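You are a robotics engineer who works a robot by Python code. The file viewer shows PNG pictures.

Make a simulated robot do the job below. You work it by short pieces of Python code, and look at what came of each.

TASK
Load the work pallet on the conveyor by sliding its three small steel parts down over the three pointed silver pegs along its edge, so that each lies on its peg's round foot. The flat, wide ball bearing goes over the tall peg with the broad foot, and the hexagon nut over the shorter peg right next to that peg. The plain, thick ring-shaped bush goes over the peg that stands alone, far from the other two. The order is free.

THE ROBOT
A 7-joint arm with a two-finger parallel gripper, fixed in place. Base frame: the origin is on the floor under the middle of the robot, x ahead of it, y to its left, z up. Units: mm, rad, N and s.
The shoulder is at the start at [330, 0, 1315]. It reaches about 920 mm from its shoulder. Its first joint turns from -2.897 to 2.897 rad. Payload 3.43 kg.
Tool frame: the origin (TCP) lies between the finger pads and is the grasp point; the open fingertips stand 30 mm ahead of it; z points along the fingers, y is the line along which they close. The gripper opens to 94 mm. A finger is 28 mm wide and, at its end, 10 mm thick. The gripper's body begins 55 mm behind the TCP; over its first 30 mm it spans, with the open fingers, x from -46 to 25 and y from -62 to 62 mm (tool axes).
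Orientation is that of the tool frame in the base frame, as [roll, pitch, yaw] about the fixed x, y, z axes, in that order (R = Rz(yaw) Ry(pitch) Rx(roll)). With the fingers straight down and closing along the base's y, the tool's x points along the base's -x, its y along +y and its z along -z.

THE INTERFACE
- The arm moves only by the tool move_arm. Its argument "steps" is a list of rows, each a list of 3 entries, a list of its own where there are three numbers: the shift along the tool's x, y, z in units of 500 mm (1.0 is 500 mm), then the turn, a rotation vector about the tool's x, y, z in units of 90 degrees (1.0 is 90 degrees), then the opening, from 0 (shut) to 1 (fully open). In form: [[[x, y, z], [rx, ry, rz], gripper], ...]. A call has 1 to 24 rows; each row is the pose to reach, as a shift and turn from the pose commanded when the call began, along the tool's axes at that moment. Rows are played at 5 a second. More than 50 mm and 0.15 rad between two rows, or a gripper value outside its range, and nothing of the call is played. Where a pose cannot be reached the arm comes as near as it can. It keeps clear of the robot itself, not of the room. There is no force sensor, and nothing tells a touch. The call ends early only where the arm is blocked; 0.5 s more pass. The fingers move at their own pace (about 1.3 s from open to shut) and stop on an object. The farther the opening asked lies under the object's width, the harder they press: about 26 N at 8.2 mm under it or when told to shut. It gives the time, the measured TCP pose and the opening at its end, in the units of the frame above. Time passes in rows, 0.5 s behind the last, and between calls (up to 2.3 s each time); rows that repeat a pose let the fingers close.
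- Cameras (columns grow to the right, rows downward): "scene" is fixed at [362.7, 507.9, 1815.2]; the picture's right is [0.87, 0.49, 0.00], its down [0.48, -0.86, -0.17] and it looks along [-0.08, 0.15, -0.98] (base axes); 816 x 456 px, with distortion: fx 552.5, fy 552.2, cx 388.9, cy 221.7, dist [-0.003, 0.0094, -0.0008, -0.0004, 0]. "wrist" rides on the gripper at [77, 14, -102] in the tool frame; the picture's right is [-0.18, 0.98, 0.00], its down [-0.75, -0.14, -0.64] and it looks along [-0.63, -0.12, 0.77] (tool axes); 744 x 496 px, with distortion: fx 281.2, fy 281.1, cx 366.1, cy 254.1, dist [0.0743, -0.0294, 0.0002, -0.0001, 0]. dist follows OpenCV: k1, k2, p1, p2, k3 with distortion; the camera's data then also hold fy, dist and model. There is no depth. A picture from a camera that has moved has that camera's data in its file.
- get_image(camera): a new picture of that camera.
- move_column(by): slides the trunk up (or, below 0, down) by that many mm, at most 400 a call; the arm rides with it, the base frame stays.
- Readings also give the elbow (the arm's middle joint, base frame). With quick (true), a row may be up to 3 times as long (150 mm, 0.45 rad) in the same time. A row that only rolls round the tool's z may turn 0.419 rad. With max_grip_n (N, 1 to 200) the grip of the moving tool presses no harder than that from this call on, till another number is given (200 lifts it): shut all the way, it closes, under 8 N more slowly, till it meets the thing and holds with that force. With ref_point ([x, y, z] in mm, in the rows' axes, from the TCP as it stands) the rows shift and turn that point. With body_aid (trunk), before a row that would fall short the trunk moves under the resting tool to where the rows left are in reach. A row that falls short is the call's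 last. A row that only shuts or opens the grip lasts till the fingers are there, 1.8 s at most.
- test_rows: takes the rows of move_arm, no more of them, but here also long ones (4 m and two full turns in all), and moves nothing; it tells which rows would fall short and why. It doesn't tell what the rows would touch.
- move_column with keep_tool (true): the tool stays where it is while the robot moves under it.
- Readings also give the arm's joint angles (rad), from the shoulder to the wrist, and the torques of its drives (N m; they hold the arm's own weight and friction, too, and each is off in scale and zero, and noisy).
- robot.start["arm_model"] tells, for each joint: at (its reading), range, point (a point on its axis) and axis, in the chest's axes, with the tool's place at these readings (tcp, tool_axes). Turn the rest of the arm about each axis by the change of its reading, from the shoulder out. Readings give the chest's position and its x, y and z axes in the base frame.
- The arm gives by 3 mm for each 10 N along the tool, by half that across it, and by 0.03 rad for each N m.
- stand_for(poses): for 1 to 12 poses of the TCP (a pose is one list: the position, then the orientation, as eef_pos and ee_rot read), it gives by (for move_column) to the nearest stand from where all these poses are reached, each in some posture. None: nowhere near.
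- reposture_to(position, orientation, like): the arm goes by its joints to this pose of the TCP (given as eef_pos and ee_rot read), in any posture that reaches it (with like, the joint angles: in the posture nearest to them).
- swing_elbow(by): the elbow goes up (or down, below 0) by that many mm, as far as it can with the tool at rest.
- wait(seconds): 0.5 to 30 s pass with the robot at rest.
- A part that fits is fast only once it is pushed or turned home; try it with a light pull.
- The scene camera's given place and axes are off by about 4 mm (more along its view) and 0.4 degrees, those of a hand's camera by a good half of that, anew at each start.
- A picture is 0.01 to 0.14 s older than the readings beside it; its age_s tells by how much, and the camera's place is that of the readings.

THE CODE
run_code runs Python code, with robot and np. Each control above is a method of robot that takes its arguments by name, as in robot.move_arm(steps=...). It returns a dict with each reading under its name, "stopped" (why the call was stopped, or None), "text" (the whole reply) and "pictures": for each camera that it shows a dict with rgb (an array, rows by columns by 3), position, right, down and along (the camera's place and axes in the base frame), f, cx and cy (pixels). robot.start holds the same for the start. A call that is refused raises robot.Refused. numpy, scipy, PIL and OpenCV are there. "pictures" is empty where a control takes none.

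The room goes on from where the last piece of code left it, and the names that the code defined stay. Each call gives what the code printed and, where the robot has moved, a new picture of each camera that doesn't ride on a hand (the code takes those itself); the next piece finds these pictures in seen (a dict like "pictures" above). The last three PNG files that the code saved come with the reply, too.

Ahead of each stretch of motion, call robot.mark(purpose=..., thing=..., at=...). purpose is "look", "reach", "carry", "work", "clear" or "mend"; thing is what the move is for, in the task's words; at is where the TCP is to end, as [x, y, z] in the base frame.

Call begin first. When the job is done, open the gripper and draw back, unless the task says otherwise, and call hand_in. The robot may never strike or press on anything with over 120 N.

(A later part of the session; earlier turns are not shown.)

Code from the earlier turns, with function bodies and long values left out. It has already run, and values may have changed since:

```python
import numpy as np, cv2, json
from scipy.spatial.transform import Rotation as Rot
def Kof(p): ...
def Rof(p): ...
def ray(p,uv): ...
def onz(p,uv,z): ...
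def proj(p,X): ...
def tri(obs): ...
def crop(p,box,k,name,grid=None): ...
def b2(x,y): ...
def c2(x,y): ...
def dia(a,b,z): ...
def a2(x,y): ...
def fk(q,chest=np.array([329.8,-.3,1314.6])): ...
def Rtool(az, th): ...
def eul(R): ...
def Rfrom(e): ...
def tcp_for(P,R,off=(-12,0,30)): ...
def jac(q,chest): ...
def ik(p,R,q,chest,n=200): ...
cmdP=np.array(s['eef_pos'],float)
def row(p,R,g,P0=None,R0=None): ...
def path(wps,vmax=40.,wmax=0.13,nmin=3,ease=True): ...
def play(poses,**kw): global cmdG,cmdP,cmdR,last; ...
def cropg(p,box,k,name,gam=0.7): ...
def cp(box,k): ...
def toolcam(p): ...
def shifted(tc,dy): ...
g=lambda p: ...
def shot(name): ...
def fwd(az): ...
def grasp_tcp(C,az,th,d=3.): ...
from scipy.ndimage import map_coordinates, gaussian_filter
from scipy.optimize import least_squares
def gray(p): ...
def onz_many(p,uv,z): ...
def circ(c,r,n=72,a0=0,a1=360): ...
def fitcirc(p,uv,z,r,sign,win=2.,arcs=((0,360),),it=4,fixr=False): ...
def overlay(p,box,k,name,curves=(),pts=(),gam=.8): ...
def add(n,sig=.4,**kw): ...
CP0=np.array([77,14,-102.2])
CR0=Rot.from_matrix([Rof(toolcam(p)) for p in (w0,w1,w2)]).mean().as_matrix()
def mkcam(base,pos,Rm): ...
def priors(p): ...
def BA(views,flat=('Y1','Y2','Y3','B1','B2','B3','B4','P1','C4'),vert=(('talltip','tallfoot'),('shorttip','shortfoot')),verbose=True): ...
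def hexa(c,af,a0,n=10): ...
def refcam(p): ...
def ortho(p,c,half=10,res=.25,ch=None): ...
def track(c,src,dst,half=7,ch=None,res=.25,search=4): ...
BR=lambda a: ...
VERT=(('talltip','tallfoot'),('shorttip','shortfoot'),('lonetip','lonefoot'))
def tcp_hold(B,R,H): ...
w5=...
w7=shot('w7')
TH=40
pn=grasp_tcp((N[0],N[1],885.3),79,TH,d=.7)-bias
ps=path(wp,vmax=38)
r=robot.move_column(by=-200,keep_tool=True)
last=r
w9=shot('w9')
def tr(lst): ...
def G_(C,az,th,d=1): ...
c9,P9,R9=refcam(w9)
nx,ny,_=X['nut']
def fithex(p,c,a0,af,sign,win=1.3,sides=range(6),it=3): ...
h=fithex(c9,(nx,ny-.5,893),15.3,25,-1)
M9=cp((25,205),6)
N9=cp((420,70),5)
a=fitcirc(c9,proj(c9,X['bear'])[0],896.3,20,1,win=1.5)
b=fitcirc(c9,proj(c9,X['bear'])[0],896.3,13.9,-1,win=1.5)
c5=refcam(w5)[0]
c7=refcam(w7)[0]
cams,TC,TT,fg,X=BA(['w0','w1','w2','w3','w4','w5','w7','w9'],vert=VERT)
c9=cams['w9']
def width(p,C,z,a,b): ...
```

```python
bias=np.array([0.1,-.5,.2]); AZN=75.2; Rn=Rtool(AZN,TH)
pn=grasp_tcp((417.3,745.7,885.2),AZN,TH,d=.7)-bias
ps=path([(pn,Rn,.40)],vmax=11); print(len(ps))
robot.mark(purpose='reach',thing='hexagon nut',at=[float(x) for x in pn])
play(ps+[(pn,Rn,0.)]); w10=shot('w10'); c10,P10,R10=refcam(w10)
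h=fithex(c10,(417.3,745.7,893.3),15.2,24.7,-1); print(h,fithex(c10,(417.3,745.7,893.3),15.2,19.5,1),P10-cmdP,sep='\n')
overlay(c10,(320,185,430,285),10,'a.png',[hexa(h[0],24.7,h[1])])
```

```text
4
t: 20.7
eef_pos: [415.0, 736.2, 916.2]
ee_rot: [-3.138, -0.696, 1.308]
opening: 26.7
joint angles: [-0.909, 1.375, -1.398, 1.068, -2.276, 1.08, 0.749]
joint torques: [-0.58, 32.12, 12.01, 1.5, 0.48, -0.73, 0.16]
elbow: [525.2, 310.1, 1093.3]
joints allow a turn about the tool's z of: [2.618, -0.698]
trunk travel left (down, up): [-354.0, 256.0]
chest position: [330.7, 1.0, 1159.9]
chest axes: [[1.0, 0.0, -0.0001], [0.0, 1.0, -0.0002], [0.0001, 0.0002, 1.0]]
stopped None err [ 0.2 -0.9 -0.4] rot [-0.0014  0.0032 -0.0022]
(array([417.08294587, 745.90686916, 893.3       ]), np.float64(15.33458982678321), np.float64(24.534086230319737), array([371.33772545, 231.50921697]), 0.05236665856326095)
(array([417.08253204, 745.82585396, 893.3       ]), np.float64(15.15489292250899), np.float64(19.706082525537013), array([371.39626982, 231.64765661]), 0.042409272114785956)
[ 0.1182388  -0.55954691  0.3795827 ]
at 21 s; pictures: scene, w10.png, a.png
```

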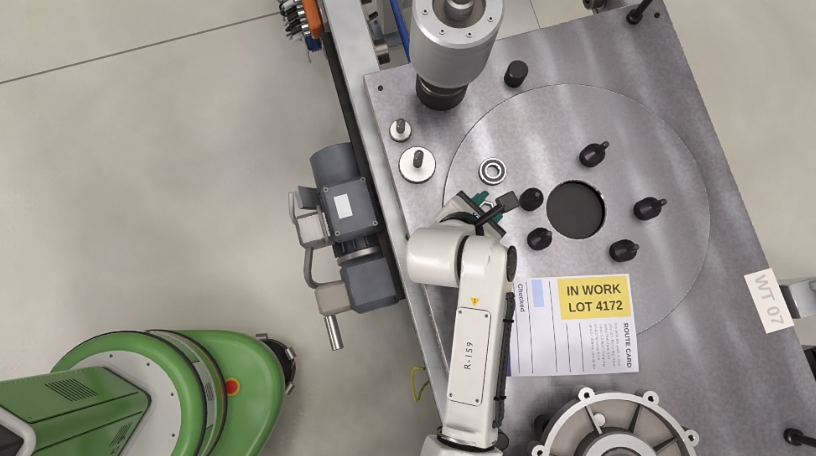

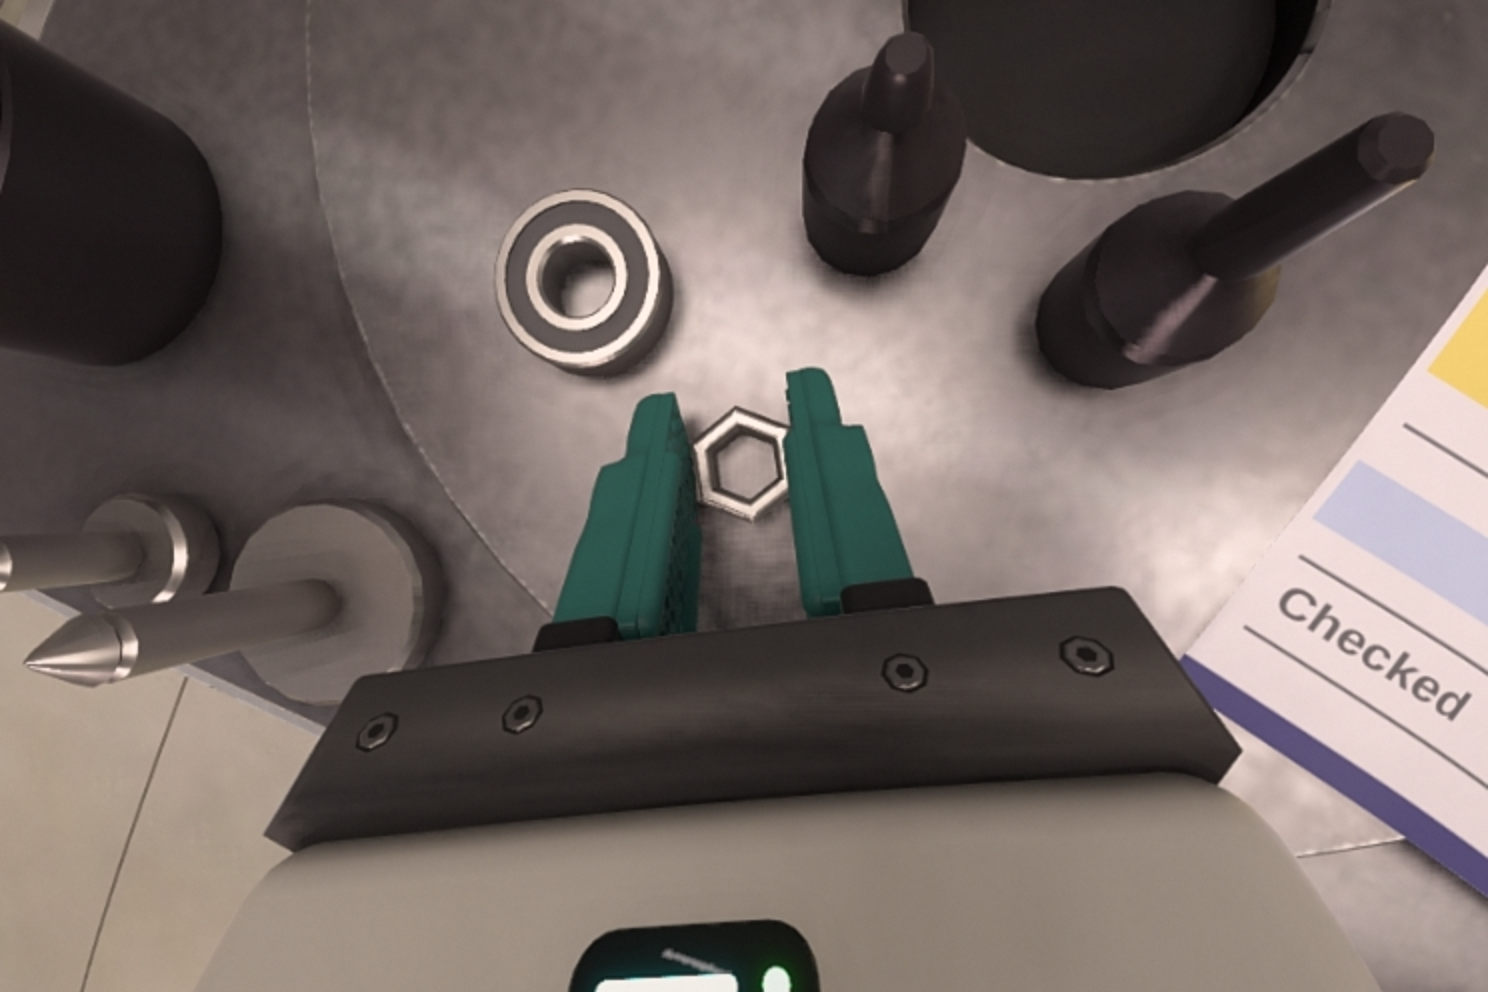

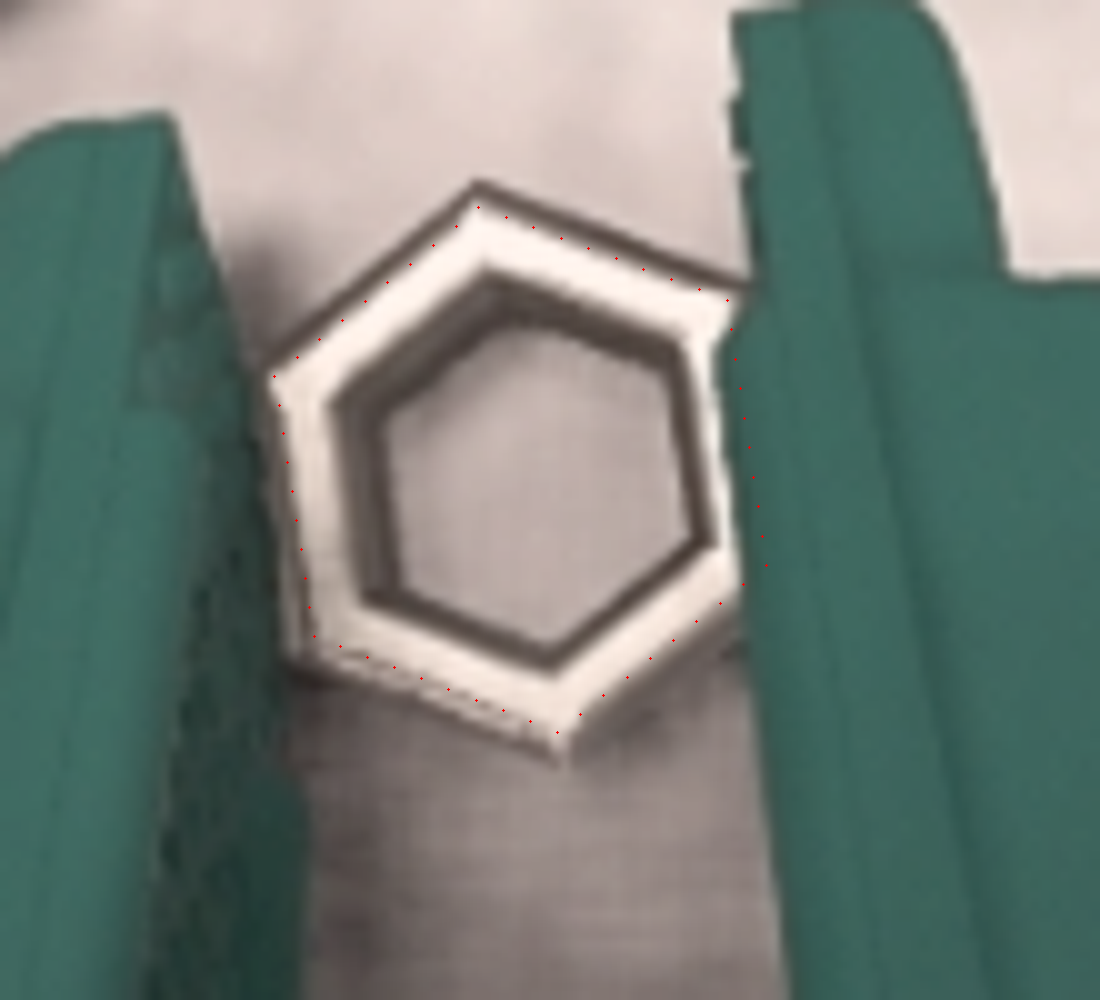

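```python
cs=cams['sc']
def tangent(p,uv):
    o,d=ray(p,uv); n=np.array([d[1],-d[0]]); n/=np.linalg.norm(n); return n,float(n@o[:2])
# black base from tangents in w9, w1 and scene
Ls=[(c9,(110,50)),(c9,(70,167)),(cams['w1'],(90,58.5)),(cams['w1'],(70,155.5)),(cs,b2(185,325)),(cs,b2(387,345))]
c0=np.array([246,910.]); A=[];b=[]
for p,uv in Ls:
    n,k=tangent(p,uv); sg=np.sign(n@c0-k); A.append([*(n*sg),-1]); b.append(k*sg)
x,*_=np.linalg.lstsq(np.array(A),np.array(b),rcond=None); print('base',x,np.array(A)@x-b)
for uv in (b2(160,190),b2(170,60),b2(480,205),b2(520,100)):
    n,k=tangent(cs,uv); print('body r',abs(n@x[:2]-k))
for z in (1050,1100,1150): print(z,onz(cs,b2(356,10),z))
HN=R10.T@(np.array([417.08,745.87,883.7])-P10); print(HN)
S=(X['shortfoot']+X['shorttip'])/2; AZS=80; Rs_=Rtool(AZS,TH)
n0=np.array([417.08,745.87,883.7])
wp=[(tcp_hold(n0+[-2,0,22],Rn,HN),Rn,0.),(tcp_hold((360,766,955),Rtool(77,TH),HN),Rtool(77,TH),0.),(tcp_hold((276,790,962),Rtool(79,TH),HN),Rtool(79,TH),0.),(tcp_hold((226,799.5,948),Rs_,HN),Rs_,0.),(tcp_hold((S[0],S[1],931),Rs_,HN),Rs_,0.)]
ps=path(wp,vmax=28); print(len(ps)); print(np.array([x[0]+x[1]@HN for x in ps]).round())
print(robot.test_rows(steps=[row(*x) for x in ps])['text'])
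print('camera at end',ps[-1][0]+Rs_@TC['position'])
```

```text
base [241.92212216 913.06889918  46.57243146] [-1.97433646  1.09467428  4.08128469  0.28775923 -1.25877421 -2.23060753]
body r 60.83243744759204
body r 60.6335205171755
body r 60.97211464504602
body r 61.2397901649108
1050 [ 226.35643425  963.51507201 1050.        ]
1100 [ 235.52442924  933.42615855 1100.        ]
1150 [ 244.69242422  903.33724509 1150.        ]
[-13.94406193  -0.23585076  31.67410008]
11
[[416. 746. 898.]
 [410. 748. 917.]
 [391. 755. 939.]
 [367. 764. 953.]
 [343. 772. 957.]
 [317. 780. 960.]
 [290. 787. 962.]
 [263. 793. 961.]
 [235. 798. 953.]
 [223. 801. 943.]
 [220. 801. 931.]]
every row is in reach
camera at end [ 231.29180518  785.63611317 1090.87135255]
at 21 s; pictures: scene
```

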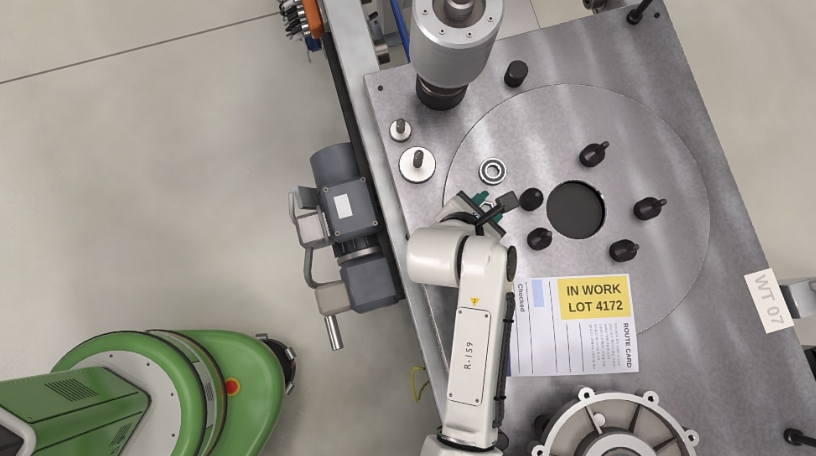

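```python
robot.mark(purpose='carry',thing='hexagon nut',at=[float(x) for x in tcp_hold((S[0],S[1],878.5),Rs_,HN)])
play(ps); w11=shot('w11'); c11,P11,R11=refcam(w11)
B=P11+R11@HN; print(B)
h=fithex(c11,B+[0,0,9.6],20,24.6,-1); h2=fithex(c11,B+[0,0,9.6],20,19.6,1); print(h,h2,sep='\n')
overlay(c11,(330,190,420,275),12,'a.png',[hexa(h[0],24.6,h[1])],[proj(c11,X['shorttip'])[0]])
```

```text
t: 22.9
eef_pos: [278.6, 779.0, 993.7]
ee_rot: [-3.139, -0.692, 1.37]
opening: 26.7
joint angles: [-1.248, 1.424, -1.112, 0.84, -2.405, 1.237, 0.654]
joint torques: [0.49, 33.83, 9.45, 3.01, 0.36, -0.78, 0.2]
elbow: [415.0, 360.8, 1116.0]
joints allow a turn about the tool's z of: [2.443, 0.0]
trunk travel left (down, up): [-351.0, 259.0]
chest position: [329.4, -0.1, 1153.6]
chest axes: [[1.0, 0.0003, 0.0001], [-0.0003, 1.0, -0.0002], [-0.0001, 0.0002, 1.0]]
stopped in row 9: the arm was blocked (arm near the robot's body); the commanded pose is now the measured one
stopped stopped in row 9: the arm was blocked (arm near the robot's body); the commanded pose is now the measured one err [ 59.7 -12.6  29.7] rot [-0.0057  0.0031 -0.0246]
[265.71012141 790.78613236 952.74926424]
(array([265.68674344, 790.67287184, 962.34926424]), np.float64(18.90067017051523), np.float64(24.86816916495786), array([371.40985708, 231.83402383]), 0.1153406909277992)
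(array([265.71785539, 790.63657668, 962.34926424]), np.float64(19.077871081538042), np.float64(19.547474611006788), array([371.48674038, 231.87751411]), 0.0504443893223927)
at 23 s; pictures: scene, w11.png, a.png
```

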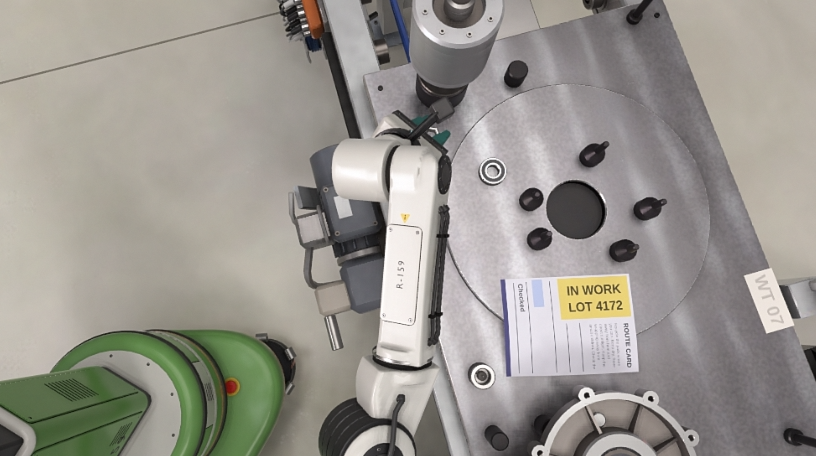

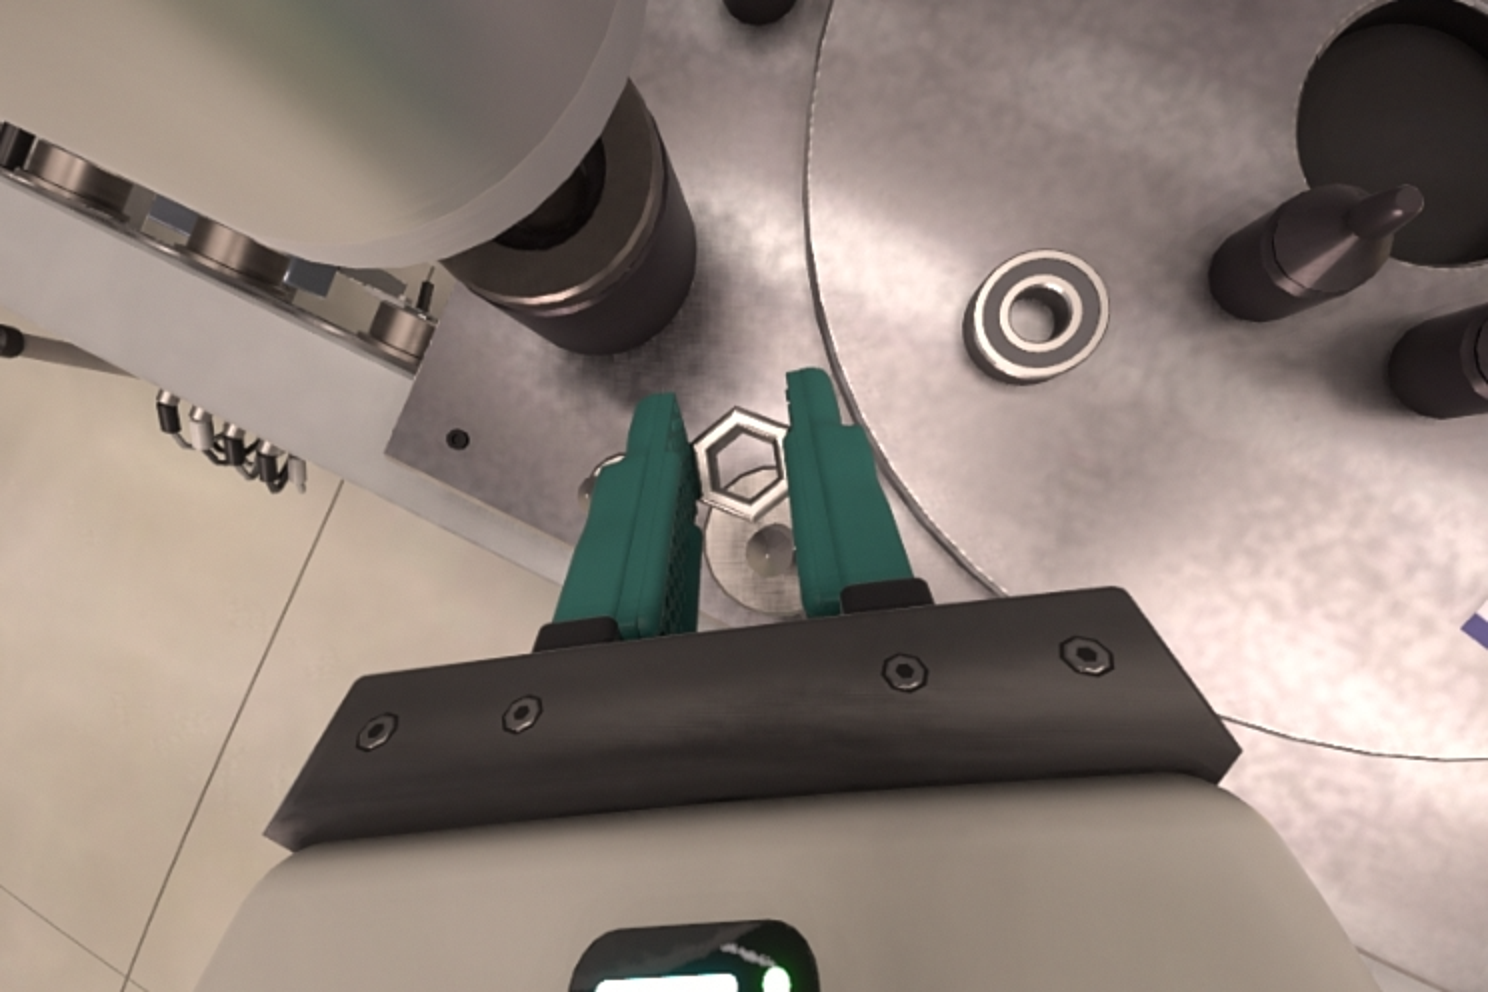

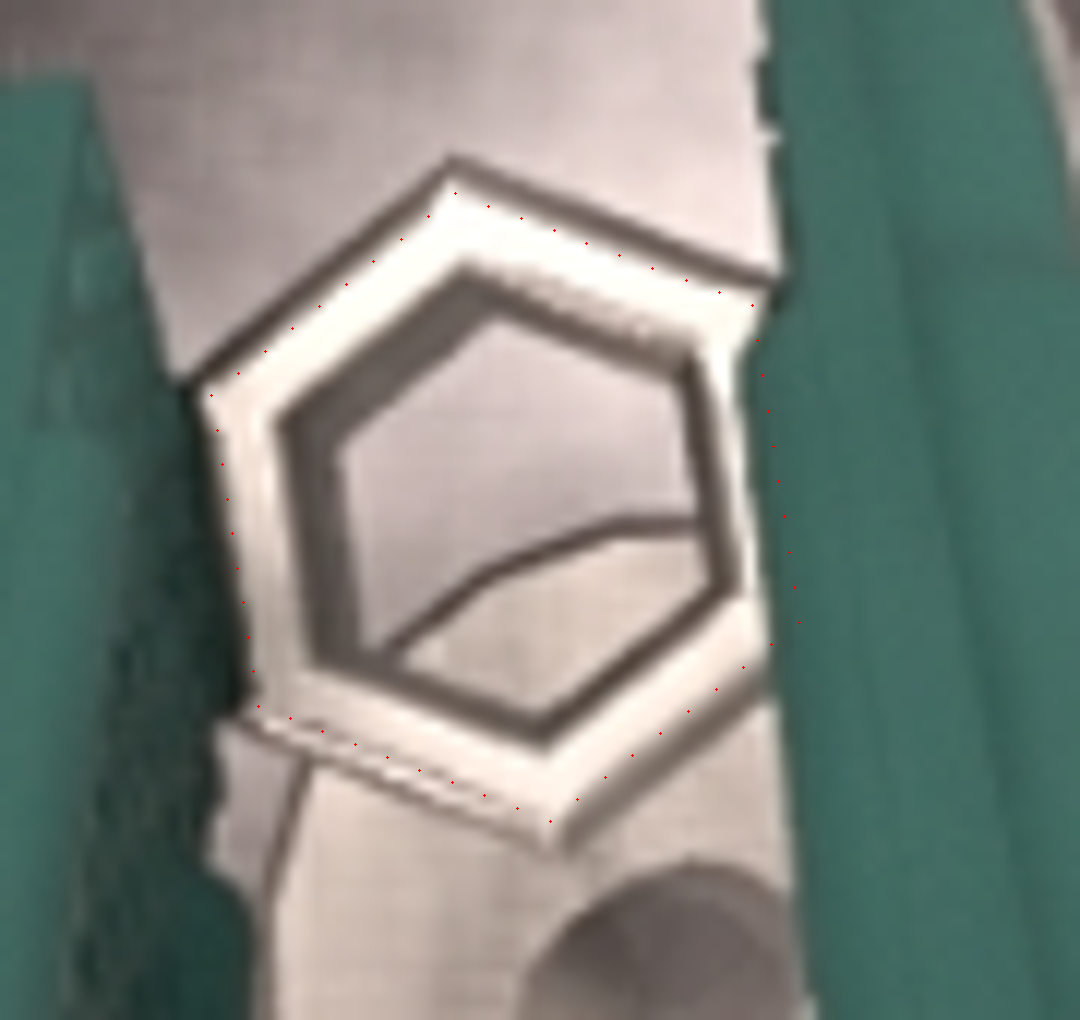

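```python
cmdP=np.array(last['eef_pos'],float); cmdR=Rfrom(last['ee_rot']); w11['cmd']=(cmdP.copy(),cmdR.copy())
c11,P11,R11=refcam(w11); print(P11,P11+R11@HN)
Rc=Rof(w11).T@CR0; print((w11['position']-Rc@CP0).round(1),fk(np.array(w11['q']),np.array(w11['chest']))[0].round(1))
for az in (70,75,80,85,90,95):
    R=Rtool(az,TH); ps=path([(tcp_hold((226,799.5,948),R,HN),R,0.),(tcp_hold((S[0],S[1],931),R,HN),R,0.),(tcp_hold((S[0],S[1],879),R,HN),R,0.)],vmax=15)
    print(az,robot.test_rows(steps=[row(*x) for x in ps])['text'])
for a in (-.05,-.2,-.4,.2):
    print(a,robot.test_rows(steps=[[[0,0,0],[0,0,a],0]])['text'])
print(fk(np.array(last['joint angles']),np.array(last['chest position']))[2].round())
sc11=seen['scene']; crop(sc11,(300,80,480,260),7,'a.png'); crop(sc11,(0,280,480,456),3,'b.png')
```

```text
[279.04691343 778.25617398 993.44368676] [280.63316017 787.63295134 960.16755459]
[280.1 776.9 992.7] [278.9 778.1 993.7]
70 every row is in reach
75 every row is in reach
80 every row is in reach
85 every row is in reach
90 every row is in reach
95 every row is in reach
-0.05 every row is in reach
-0.2 every row is in reach
-0.4 every row is in reach
0.2 every row is in reach
[[ 329.   -0. 1254.]
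 [ 329.   -0. 1154.]
 [ 364.  104. 1138.]
 [ 414.  361. 1116.]
 [ 401.  471. 1125.]
 [ 253.  649. 1151.]
 [ 262.  693. 1097.]]
at 23 s; pictures: scene, a.png, b.png
```

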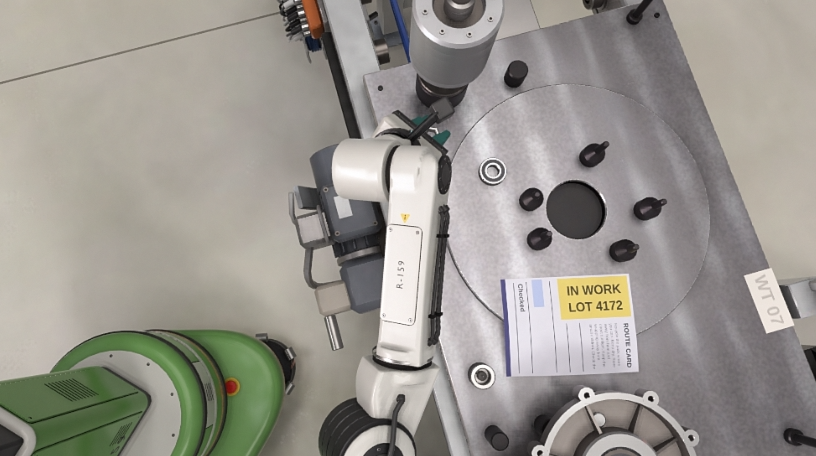

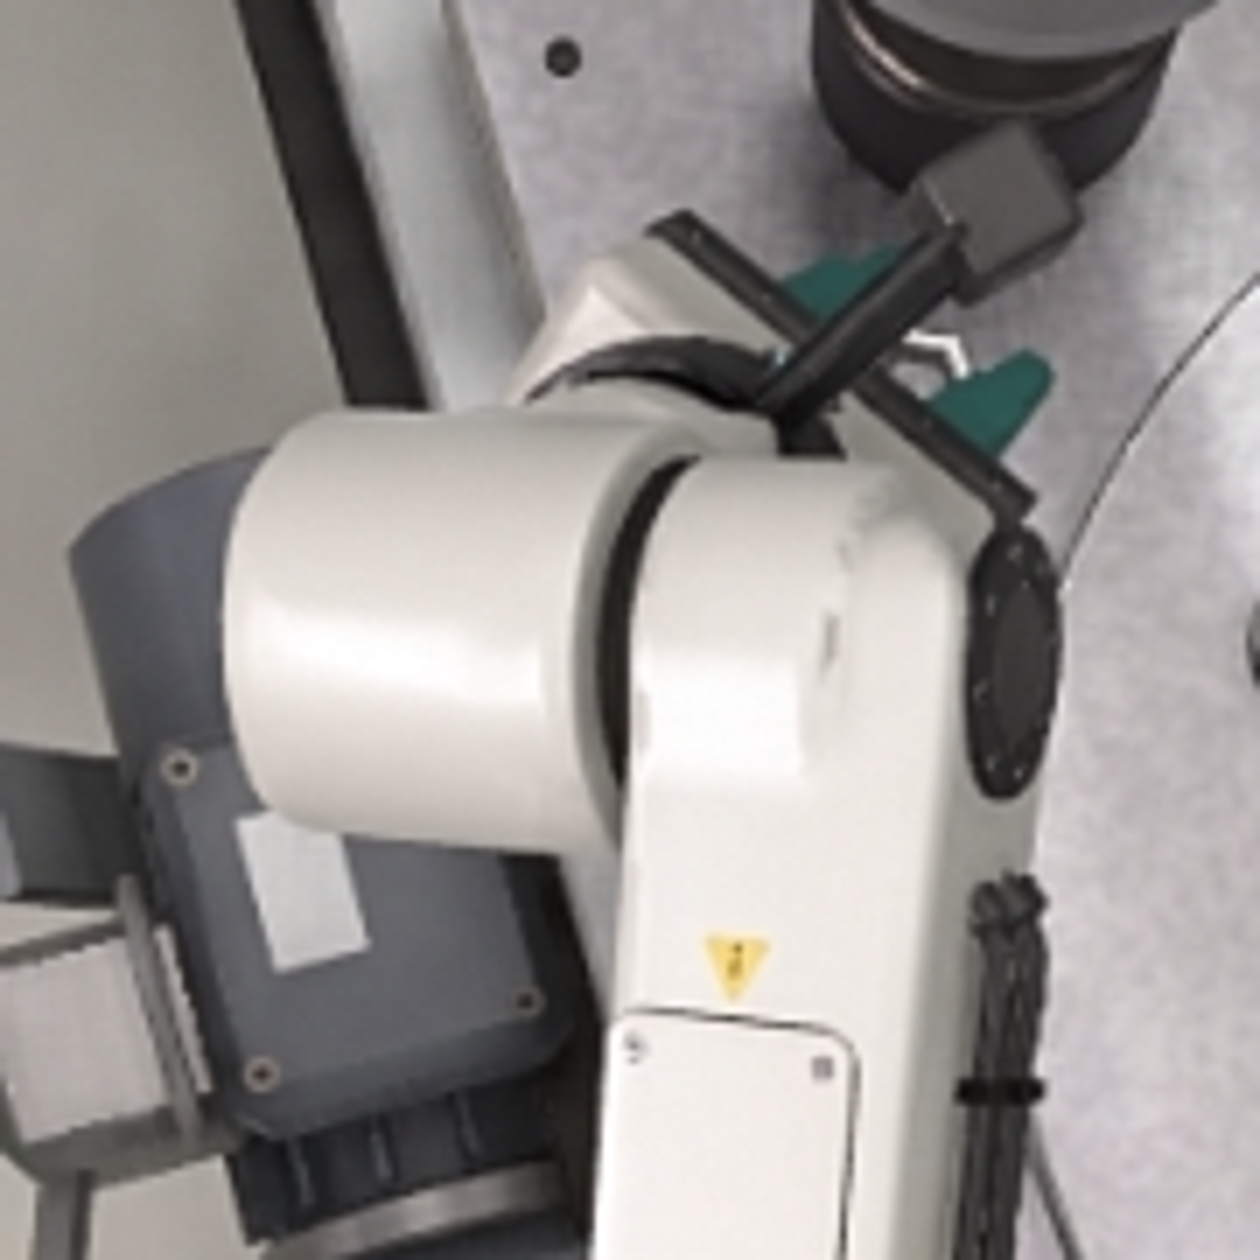

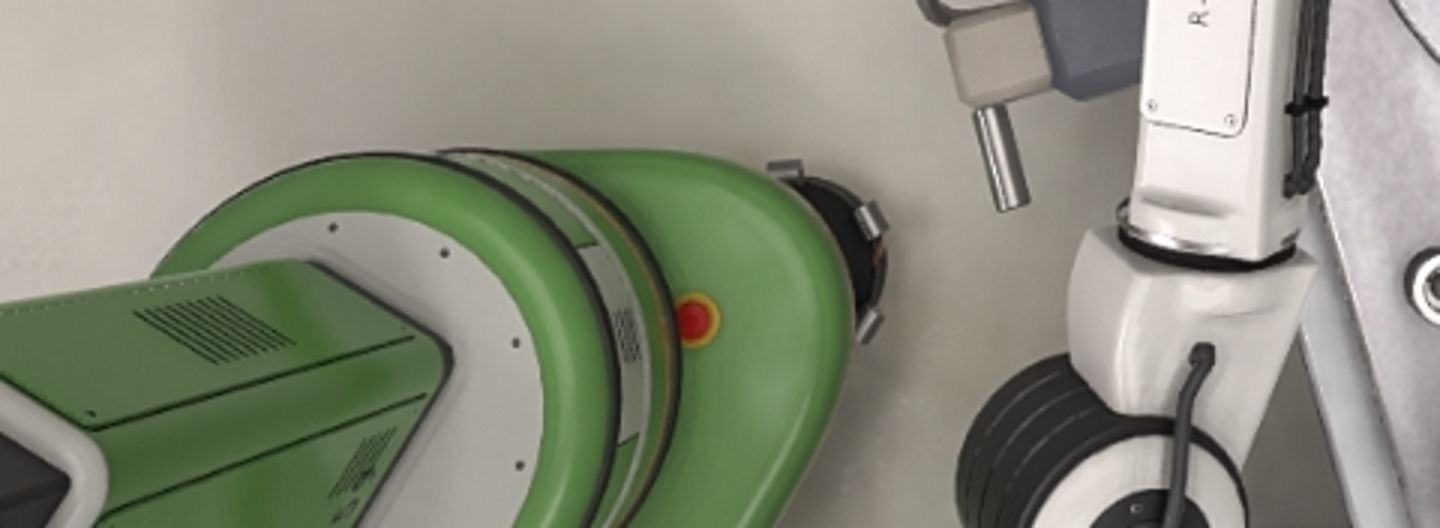

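```python
def ik_fix(p,R,q,chest,j,val,n=200):
    q=np.array(q,float); q[j]=val; fr=[i for i in range(7) if i!=j]
    for i in range(n):
        pp,RR,J=jac(q,chest); e=np.r_[(p-pp)/300,Rot.from_matrix(R@RR.T).as_rotvec()]
        if np.linalg.norm(e)<1e-5: break
        J=J[:,fr]; dq=J.T@np.linalg.solve(J@J.T+1e-5*np.eye(6),e); dq*=min(1,.05/np.abs(dq).max()); q[fr]+=dq
    return q,np.linalg.norm(e)*300
qn=np.array(last['joint angles']); ch=np.array([330,0,1157.])
for B_,az in [((250,795,946),80),((220.5,800.7,931),80),((220.5,800.7,879),80),((220.5,800.7,940),80)]:
    R=Rtool(az,TH); p=tcp_hold(B_,R,HN); q,e1,e2=ik(p,R,qn,ch); print(B_,'free',q.round(2),round(e1,1))
    for v in (1.40,1.35):
        q2,e=ik_fix(p,R,q,ch,1,v); print('   ',q2.round(2),round(e,2),fk(q2,ch)[2][3].round())
```

```text
(250, 795, 946) free [-1.33  1.41 -1.11  0.76 -2.42  1.18  0.65] 0.0
    [-1.33  1.4  -1.07  0.76 -2.46  1.2   0.64] 0.0 [ 386.  366. 1112.]
    [-1.35  1.35 -0.94  0.78 -2.57  1.24  0.59] 0.0 [ 382.  364. 1098.]
(220.5, 800.7, 931) free [-1.41  1.41 -1.11  0.65 -2.45  1.14  0.66] 0.0
    [-1.42  1.4  -1.06  0.66 -2.48  1.15  0.65] 0.0 [ 354.  369. 1112.]
    [-1.43  1.35 -0.91  0.68 -2.62  1.19  0.6 ] 0.0 [ 352.  367. 1099.]
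(220.5, 800.7, 879) free [-1.43  1.35 -1.12  0.6  -2.48  1.06  0.67] 0.0
    [-1.42  1.4  -1.28  0.58 -2.33  1.01  0.7 ] 0.0 [ 348.  369. 1105.]
    [-1.43  1.35 -1.12  0.6  -2.48  1.06  0.67] 0.0 [ 348.  367. 1092.]
(220.5, 800.7, 940) free [-1.41  1.43 -1.1   0.65 -2.44  1.15  0.65] 0.0
    [-1.42  1.4  -1.02  0.67 -2.51  1.17  0.63] 0.0 [ 354.  369. 1113.]
    [-1.44  1.35 -0.87  0.69 -2.64  1.21  0.59] 0.0 [ 351.  368. 1100.]
at 23 s; pictures: none, as the robot has not moved
```

```python
_play=play
def play(poses,**kw):
    global cmdP,cmdR
    r=_play(poses,**kw)
    if r['stopped']: cmdP=np.array(r['eef_pos'],float); cmdR=Rfrom(r['ee_rot'])
    return r
ps=path([(tcp_hold((255,794,944),Rs_,HN),Rs_,0.),(tcp_hold((S[0],S[1],931.5),Rs_,HN),Rs_,0.)],vmax=15); print(np.array([x[0]+x[1]@HN for x in ps]).round())
t=robot.test_rows(steps=[row(*x) for x in ps])['text']; print(t)
if 'every row' in t:
    robot.mark(purpose='carry',thing='hexagon nut',at=[float(x) for x in tcp_hold((S[0],S[1],878.5),Rs_,HN)])
    play(ps); w12=shot('w12'); c12,P12,R12=refcam(w12)
    B=P12+R12@HN; print(B)
    h=fithex(c12,B+[0,0,9.6],20,24.6,-1); h2=fithex(c12,B+[0,0,9.6],20,19.6,1); print(h,h2,sep='\n')
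    overlay(c12,(330,190,420,275),12,'a.png',[hexa(h[0],24.6,h[1])],[proj(c12,X['shorttip'])[0]])
```

```text
[[273. 790. 955.]
 [259. 794. 946.]
 [243. 797. 939.]
 [227. 800. 933.]
 [220. 801. 931.]]
every row is in reach
t: 24.3
eef_pos: [221.5, 790.8, 964.1]
ee_rot: [-3.14, -0.7, 1.39]
opening: 26.7
joint angles: [-1.4, 1.419, -1.117, 0.672, -2.438, 1.148, 0.668]
joint torques: [-0.29, 35.29, 8.75, 3.81, 0.51, -0.87, 0.07]
elbow: [357.0, 367.8, 1112.4]
joints allow a turn about the tool's z of: [2.443, -0.175]
trunk travel left (down, up): [-351.0, 259.0]
chest position: [329.7, -0.3, 1153.6]
chest axes: [[1.0, -0.0001, 0.0], [0.0001, 1.0, -0.0002], [0.0, 0.0002, 1.0]]
stopped None err [ 2.6 -0.8 -0.4] rot [ 0.0021  0.0009 -0.0052]
[221.88481393 800.24107043 931.18227554]
(array([221.98296439, 800.17974266, 940.78227554]), np.float64(20.252209370364596), np.float64(24.696216367502608), array([371.55096642, 231.52153382]), 0.05115376308572195)
(array([221.94819417, 800.10899619, 940.78227554]), np.float64(20.319222635716155), np.float64(19.686065362688193), array([371.53133585, 231.66722884]), 0.04607340376063984)
at 24 s; pictures: scene, w12.png, a.png
```

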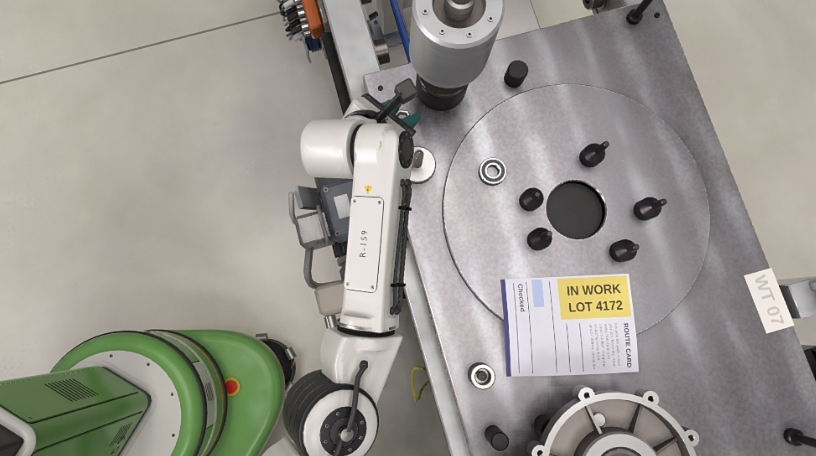

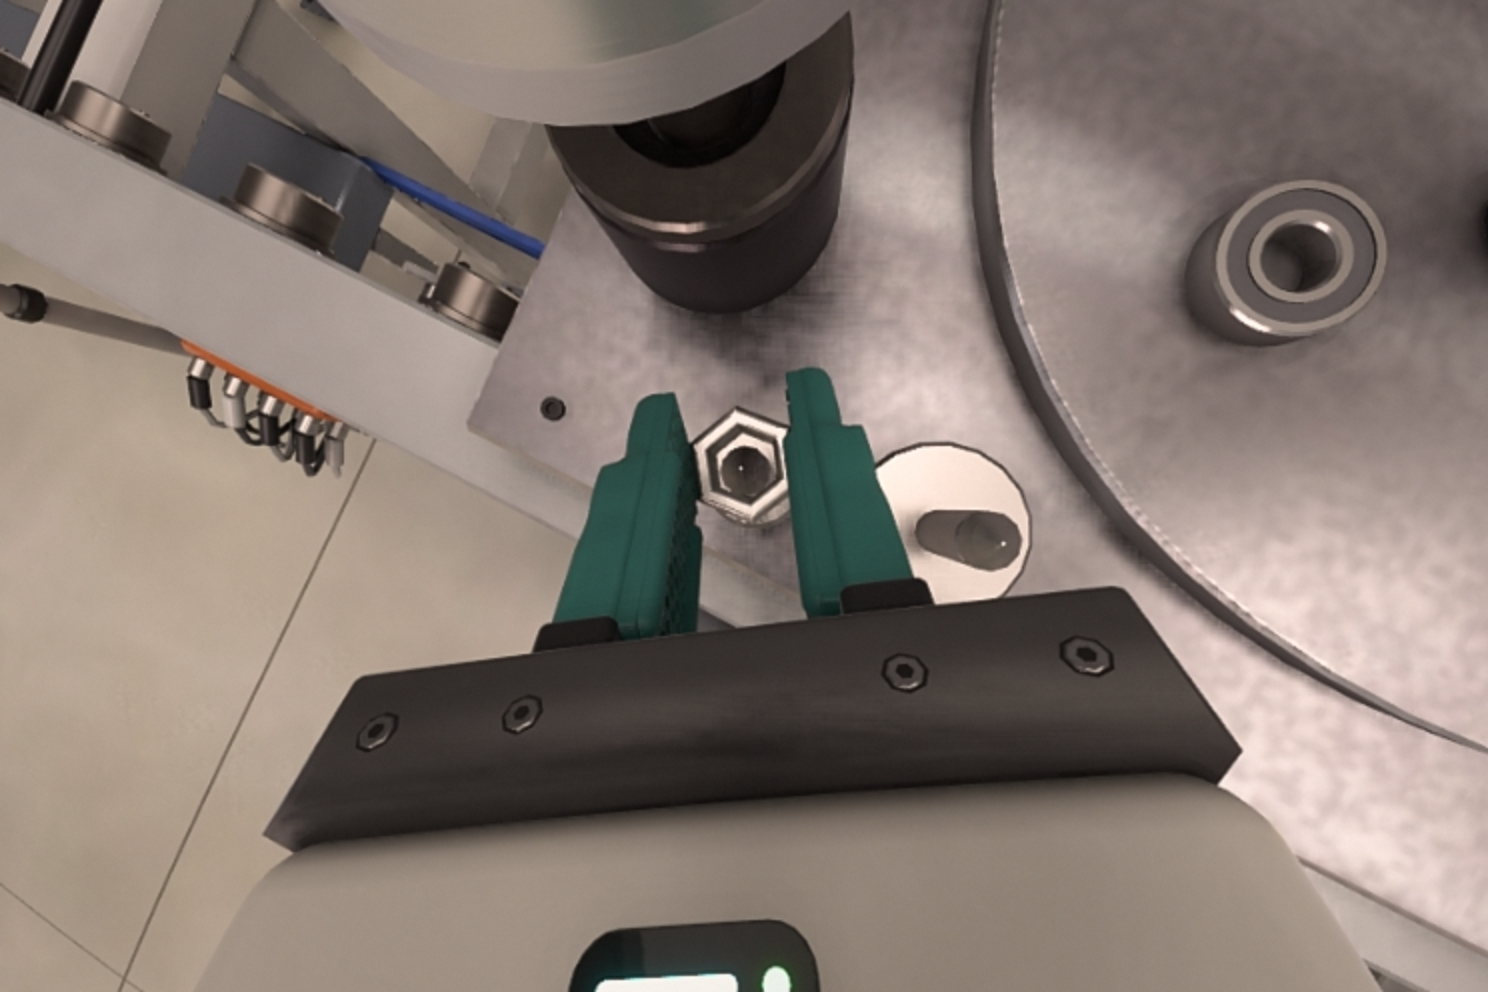

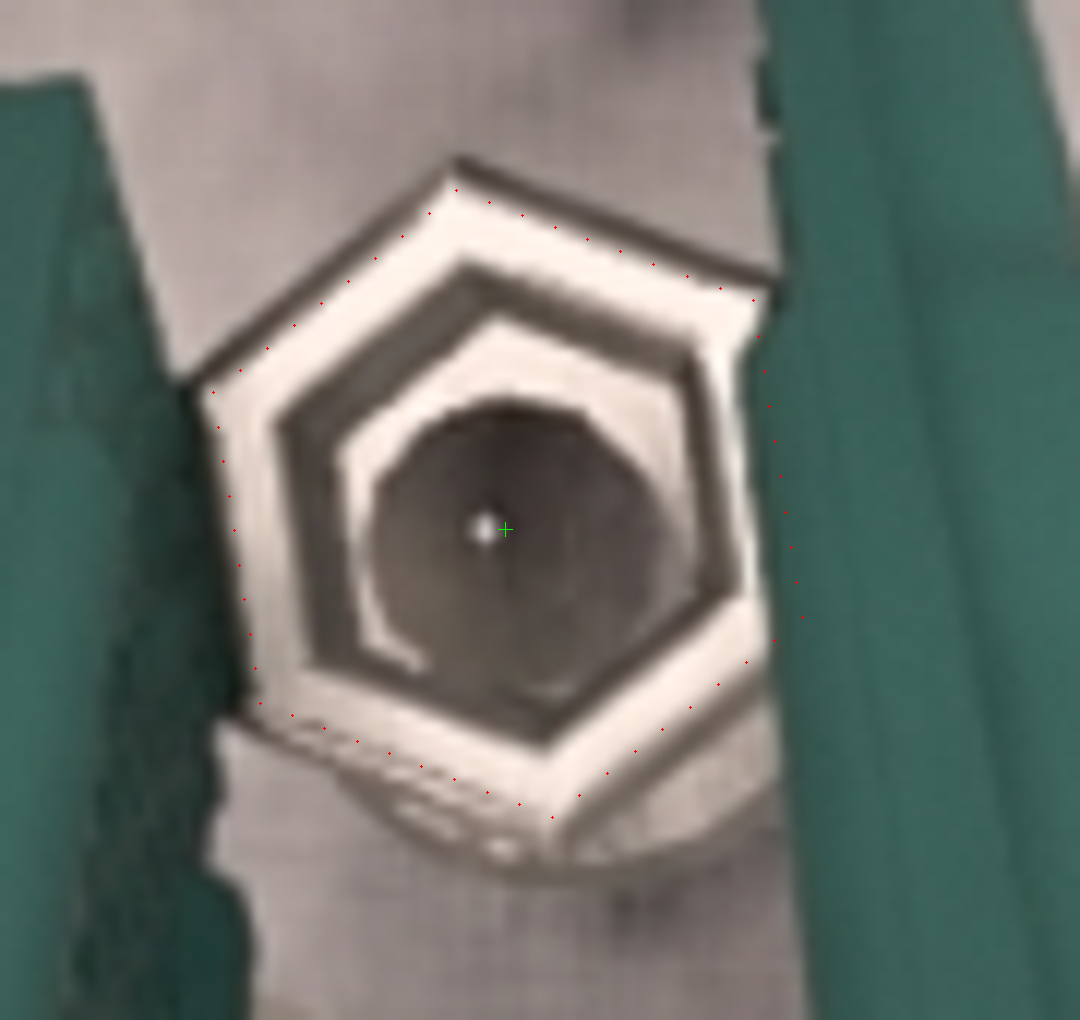

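```python
Q=cp((330,190),12)
tip=onz(c12,Q(486,528),924.7)
cb_=fitcirc(c12,Q(520,548),910,7.5,+1,win=1.2,arcs=((20,200),)); cb2=fitcirc(c12,Q(520,548),910,7.5,+1,win=1.2,arcs=((20,200),),fixr=True)
print(tip,cb_,cb2,sep='\n')
print('tall tip',onz(c12,(501.3,271.3),946.7),'bear',fitcirc(c12,proj(c12,X['bear'])[0],896.2,13.85,-1,win=1.5)[0],'hole',onz(c12,(276,204),865.3))
nutc=(h[0]+h2[0])/2; d=np.r_[(tip[:2]+cb2[0][:2])/2-nutc[:2],0]; print(d)
```

```text
[219.56063096 801.05857637 924.7       ]
(array([219.34305093, 801.56406729, 910.        ]), np.float64(7.697174937566961), array([371.95066055, 234.50664902]), 0.06425140947966401)
(array([219.29302473, 801.80672496, 910.        ]), 7.5, array([371.75966785, 234.17695928]), 0.06285398693084865)
tall tip [275.67515683 760.76700659 946.7       ] bear [395.93890338 808.91445733 896.2       ] hole [147.81904095 856.01739946 865.3       ]
[-2.53875144  1.28828124  0.        ]
at 24 s; pictures: none, as the robot has not moved
```

```python
p_=cmdP+[-2.5,1.1,0]
play([(p_+[0,0,-4],Rs_,0.),(p_+[0,0,-10],Rs_,0.),(p_+[0,0,-13],Rs_,0.)]); w13=shot('w13'); c13,P13,R13=refcam(w13)
B=P13+R13@HN; print(B)
h=fithex(c13,B+[0,0,9.6],20,24.6,-1); h2=fithex(c13,B+[0,0,9.6],20,19.6,1); print(h,h2,sep='\n')
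overlay(c13,(330,190,420,275),12,'a.png',[hexa(h[0],24.6,h[1]),circ((h[0][0],h[0][1],910),7.6)],[proj(c13,(h[0][0],h[0][1],924.7))[0]])
```

```text
t: 25.3
eef_pos: [217.9, 792.3, 952.6]
ee_rot: [-3.138, -0.7, 1.39]
opening: 26.7
joint angles: [-1.412, 1.405, -1.122, 0.651, -2.445, 1.124, 0.672]
joint torques: [-1.14, 34.18, 7.79, 4.29, 0.42, -0.73, 0.23]
elbow: [355.4, 369.8, 1111.4]
joints allow a turn about the tool's z of: [2.443, -0.873]
trunk travel left (down, up): [-351.0, 259.0]
chest position: [329.7, -0.2, 1153.6]
chest axes: [[1.0, 0.0, -0.0001], [0.0, 1.0, -0.0002], [0.0001, 0.0002, 1.0]]
stopped None err [ 1.5 -0.4  1.1] rot [ 0.0023  0.0024 -0.004 ]
[218.93334286 801.06279069 918.81639002]
(array([218.92719152, 801.00933213, 928.41639002]), np.float64(20.033903267642554), np.float64(24.71556259307812), array([371.35345417, 231.57567092]), 0.054059143020301015)
(array([218.97348258, 800.97964354, 928.41639002]), np.float64(20.24237830197858), np.float64(19.68812767632363), array([371.45212414, 231.59994783]), 0.04886576984479962)
at 25 s; pictures: scene, w13.png, a.png
```

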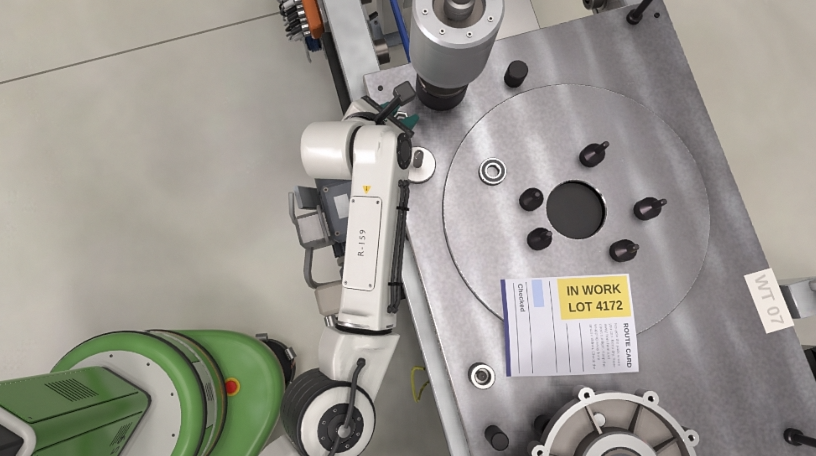

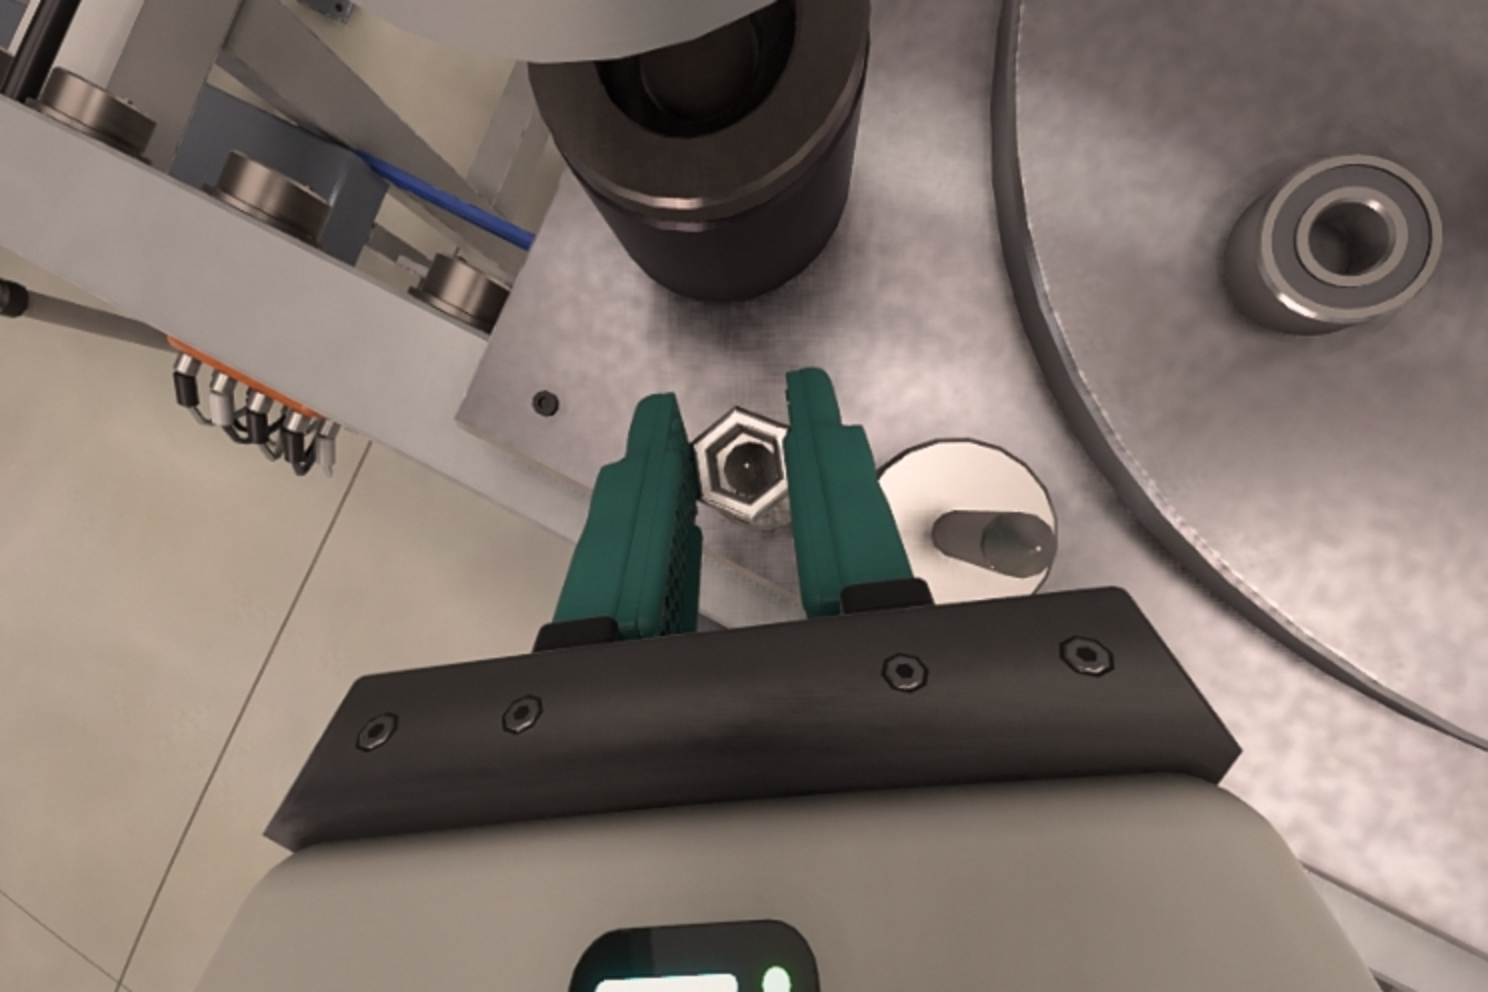

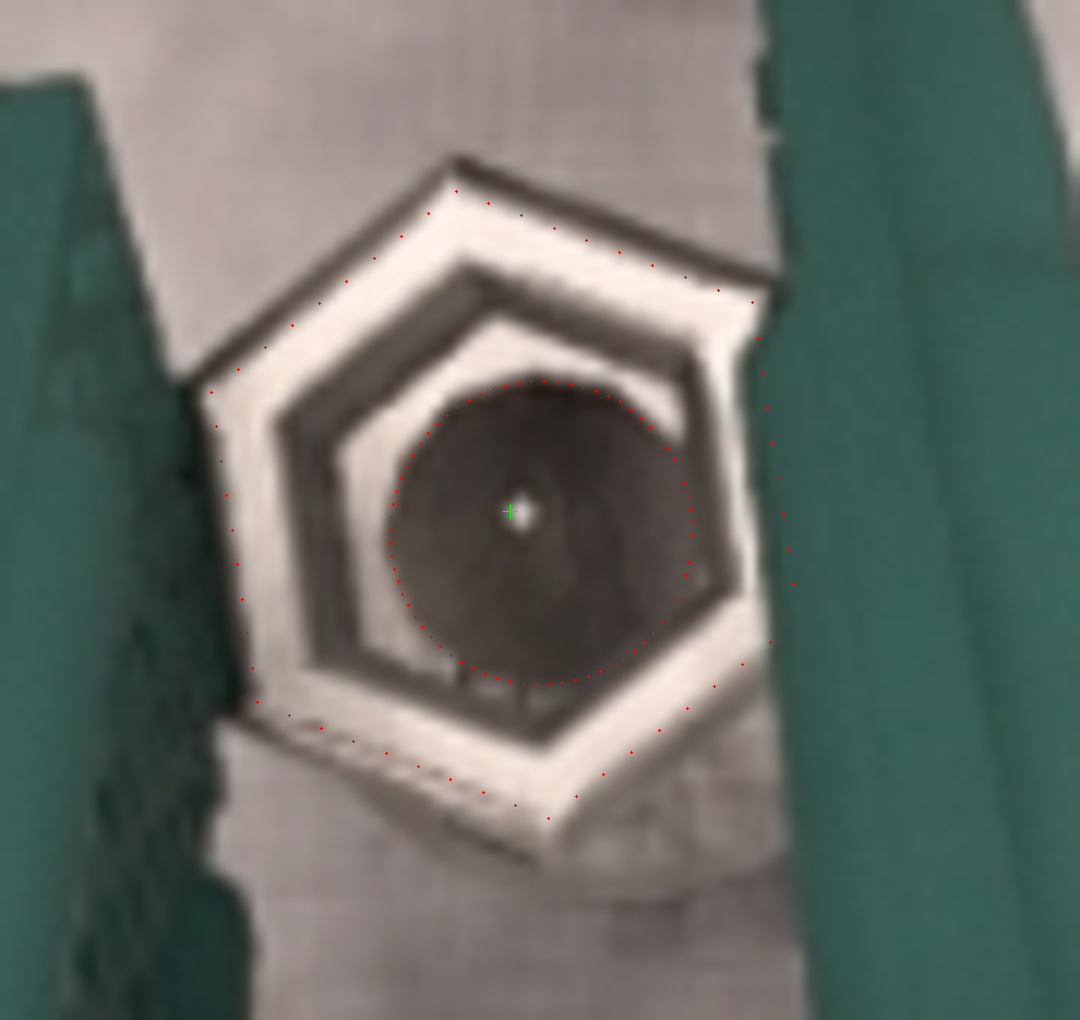

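```python
p_=cmdP+[.25,.15,0]
play([(p_+[0,0,-z],Rs_,0.) for z in (3,7,11,15,19)]); w14=shot('w14'); c14,P14,R14=refcam(w14)
B=P14+R14@HN; print(B)
h=fithex(c14,B+[0,0,9.6],20,24.6,-1); h2=fithex(c14,B+[0,0,9.6],20,19.6,1); print(h,h2,sep='\n')
overlay(c14,(330,190,420,275),12,'a.png',[hexa(h[0],24.6,h[1]),circ((h[0][0],h[0][1],910),7.6)],[proj(c14,(h[0][0],h[0][1],924.7))[0]])
```

```text
t: 26.7
eef_pos: [219.4, 792.8, 931.7]
ee_rot: [-3.14, -0.7, 1.39]
opening: 26.7
joint angles: [-1.415, 1.382, -1.129, 0.635, -2.454, 1.091, 0.675]
joint torques: [-0.85, 34.65, 8.23, 4.23, 0.52, -0.85, 0.21]
elbow: [353.0, 370.1, 1099.4]
joints allow a turn about the tool's z of: [2.443, -1.92]
trunk travel left (down, up): [-351.0, 259.0]
chest position: [329.7, -0.3, 1153.6]
chest axes: [[1.0, 0.0, -0.0001], [0.0, 1.0, -0.0002], [0.0001, 0.0002, 1.0]]
stopped None err [ 2.7 -0.1 -0.8] rot [ 0.0021  0.0009 -0.0052]
[220.32064837 801.73182534 899.22622331]
(array([220.36687491, 801.64889107, 908.82622331]), np.float64(20.432335087347607), np.float64(24.74661204527267), array([371.47373994, 231.58219383]), 0.05573629137682268)
(array([220.35055162, 801.60501577, 908.82622331]), np.float64(20.249031938350832), np.float64(19.61933772806928), array([371.470729  , 231.66936233]), 0.047777104627702904)
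at 27 s; pictures: scene, w14.png, a.png
```

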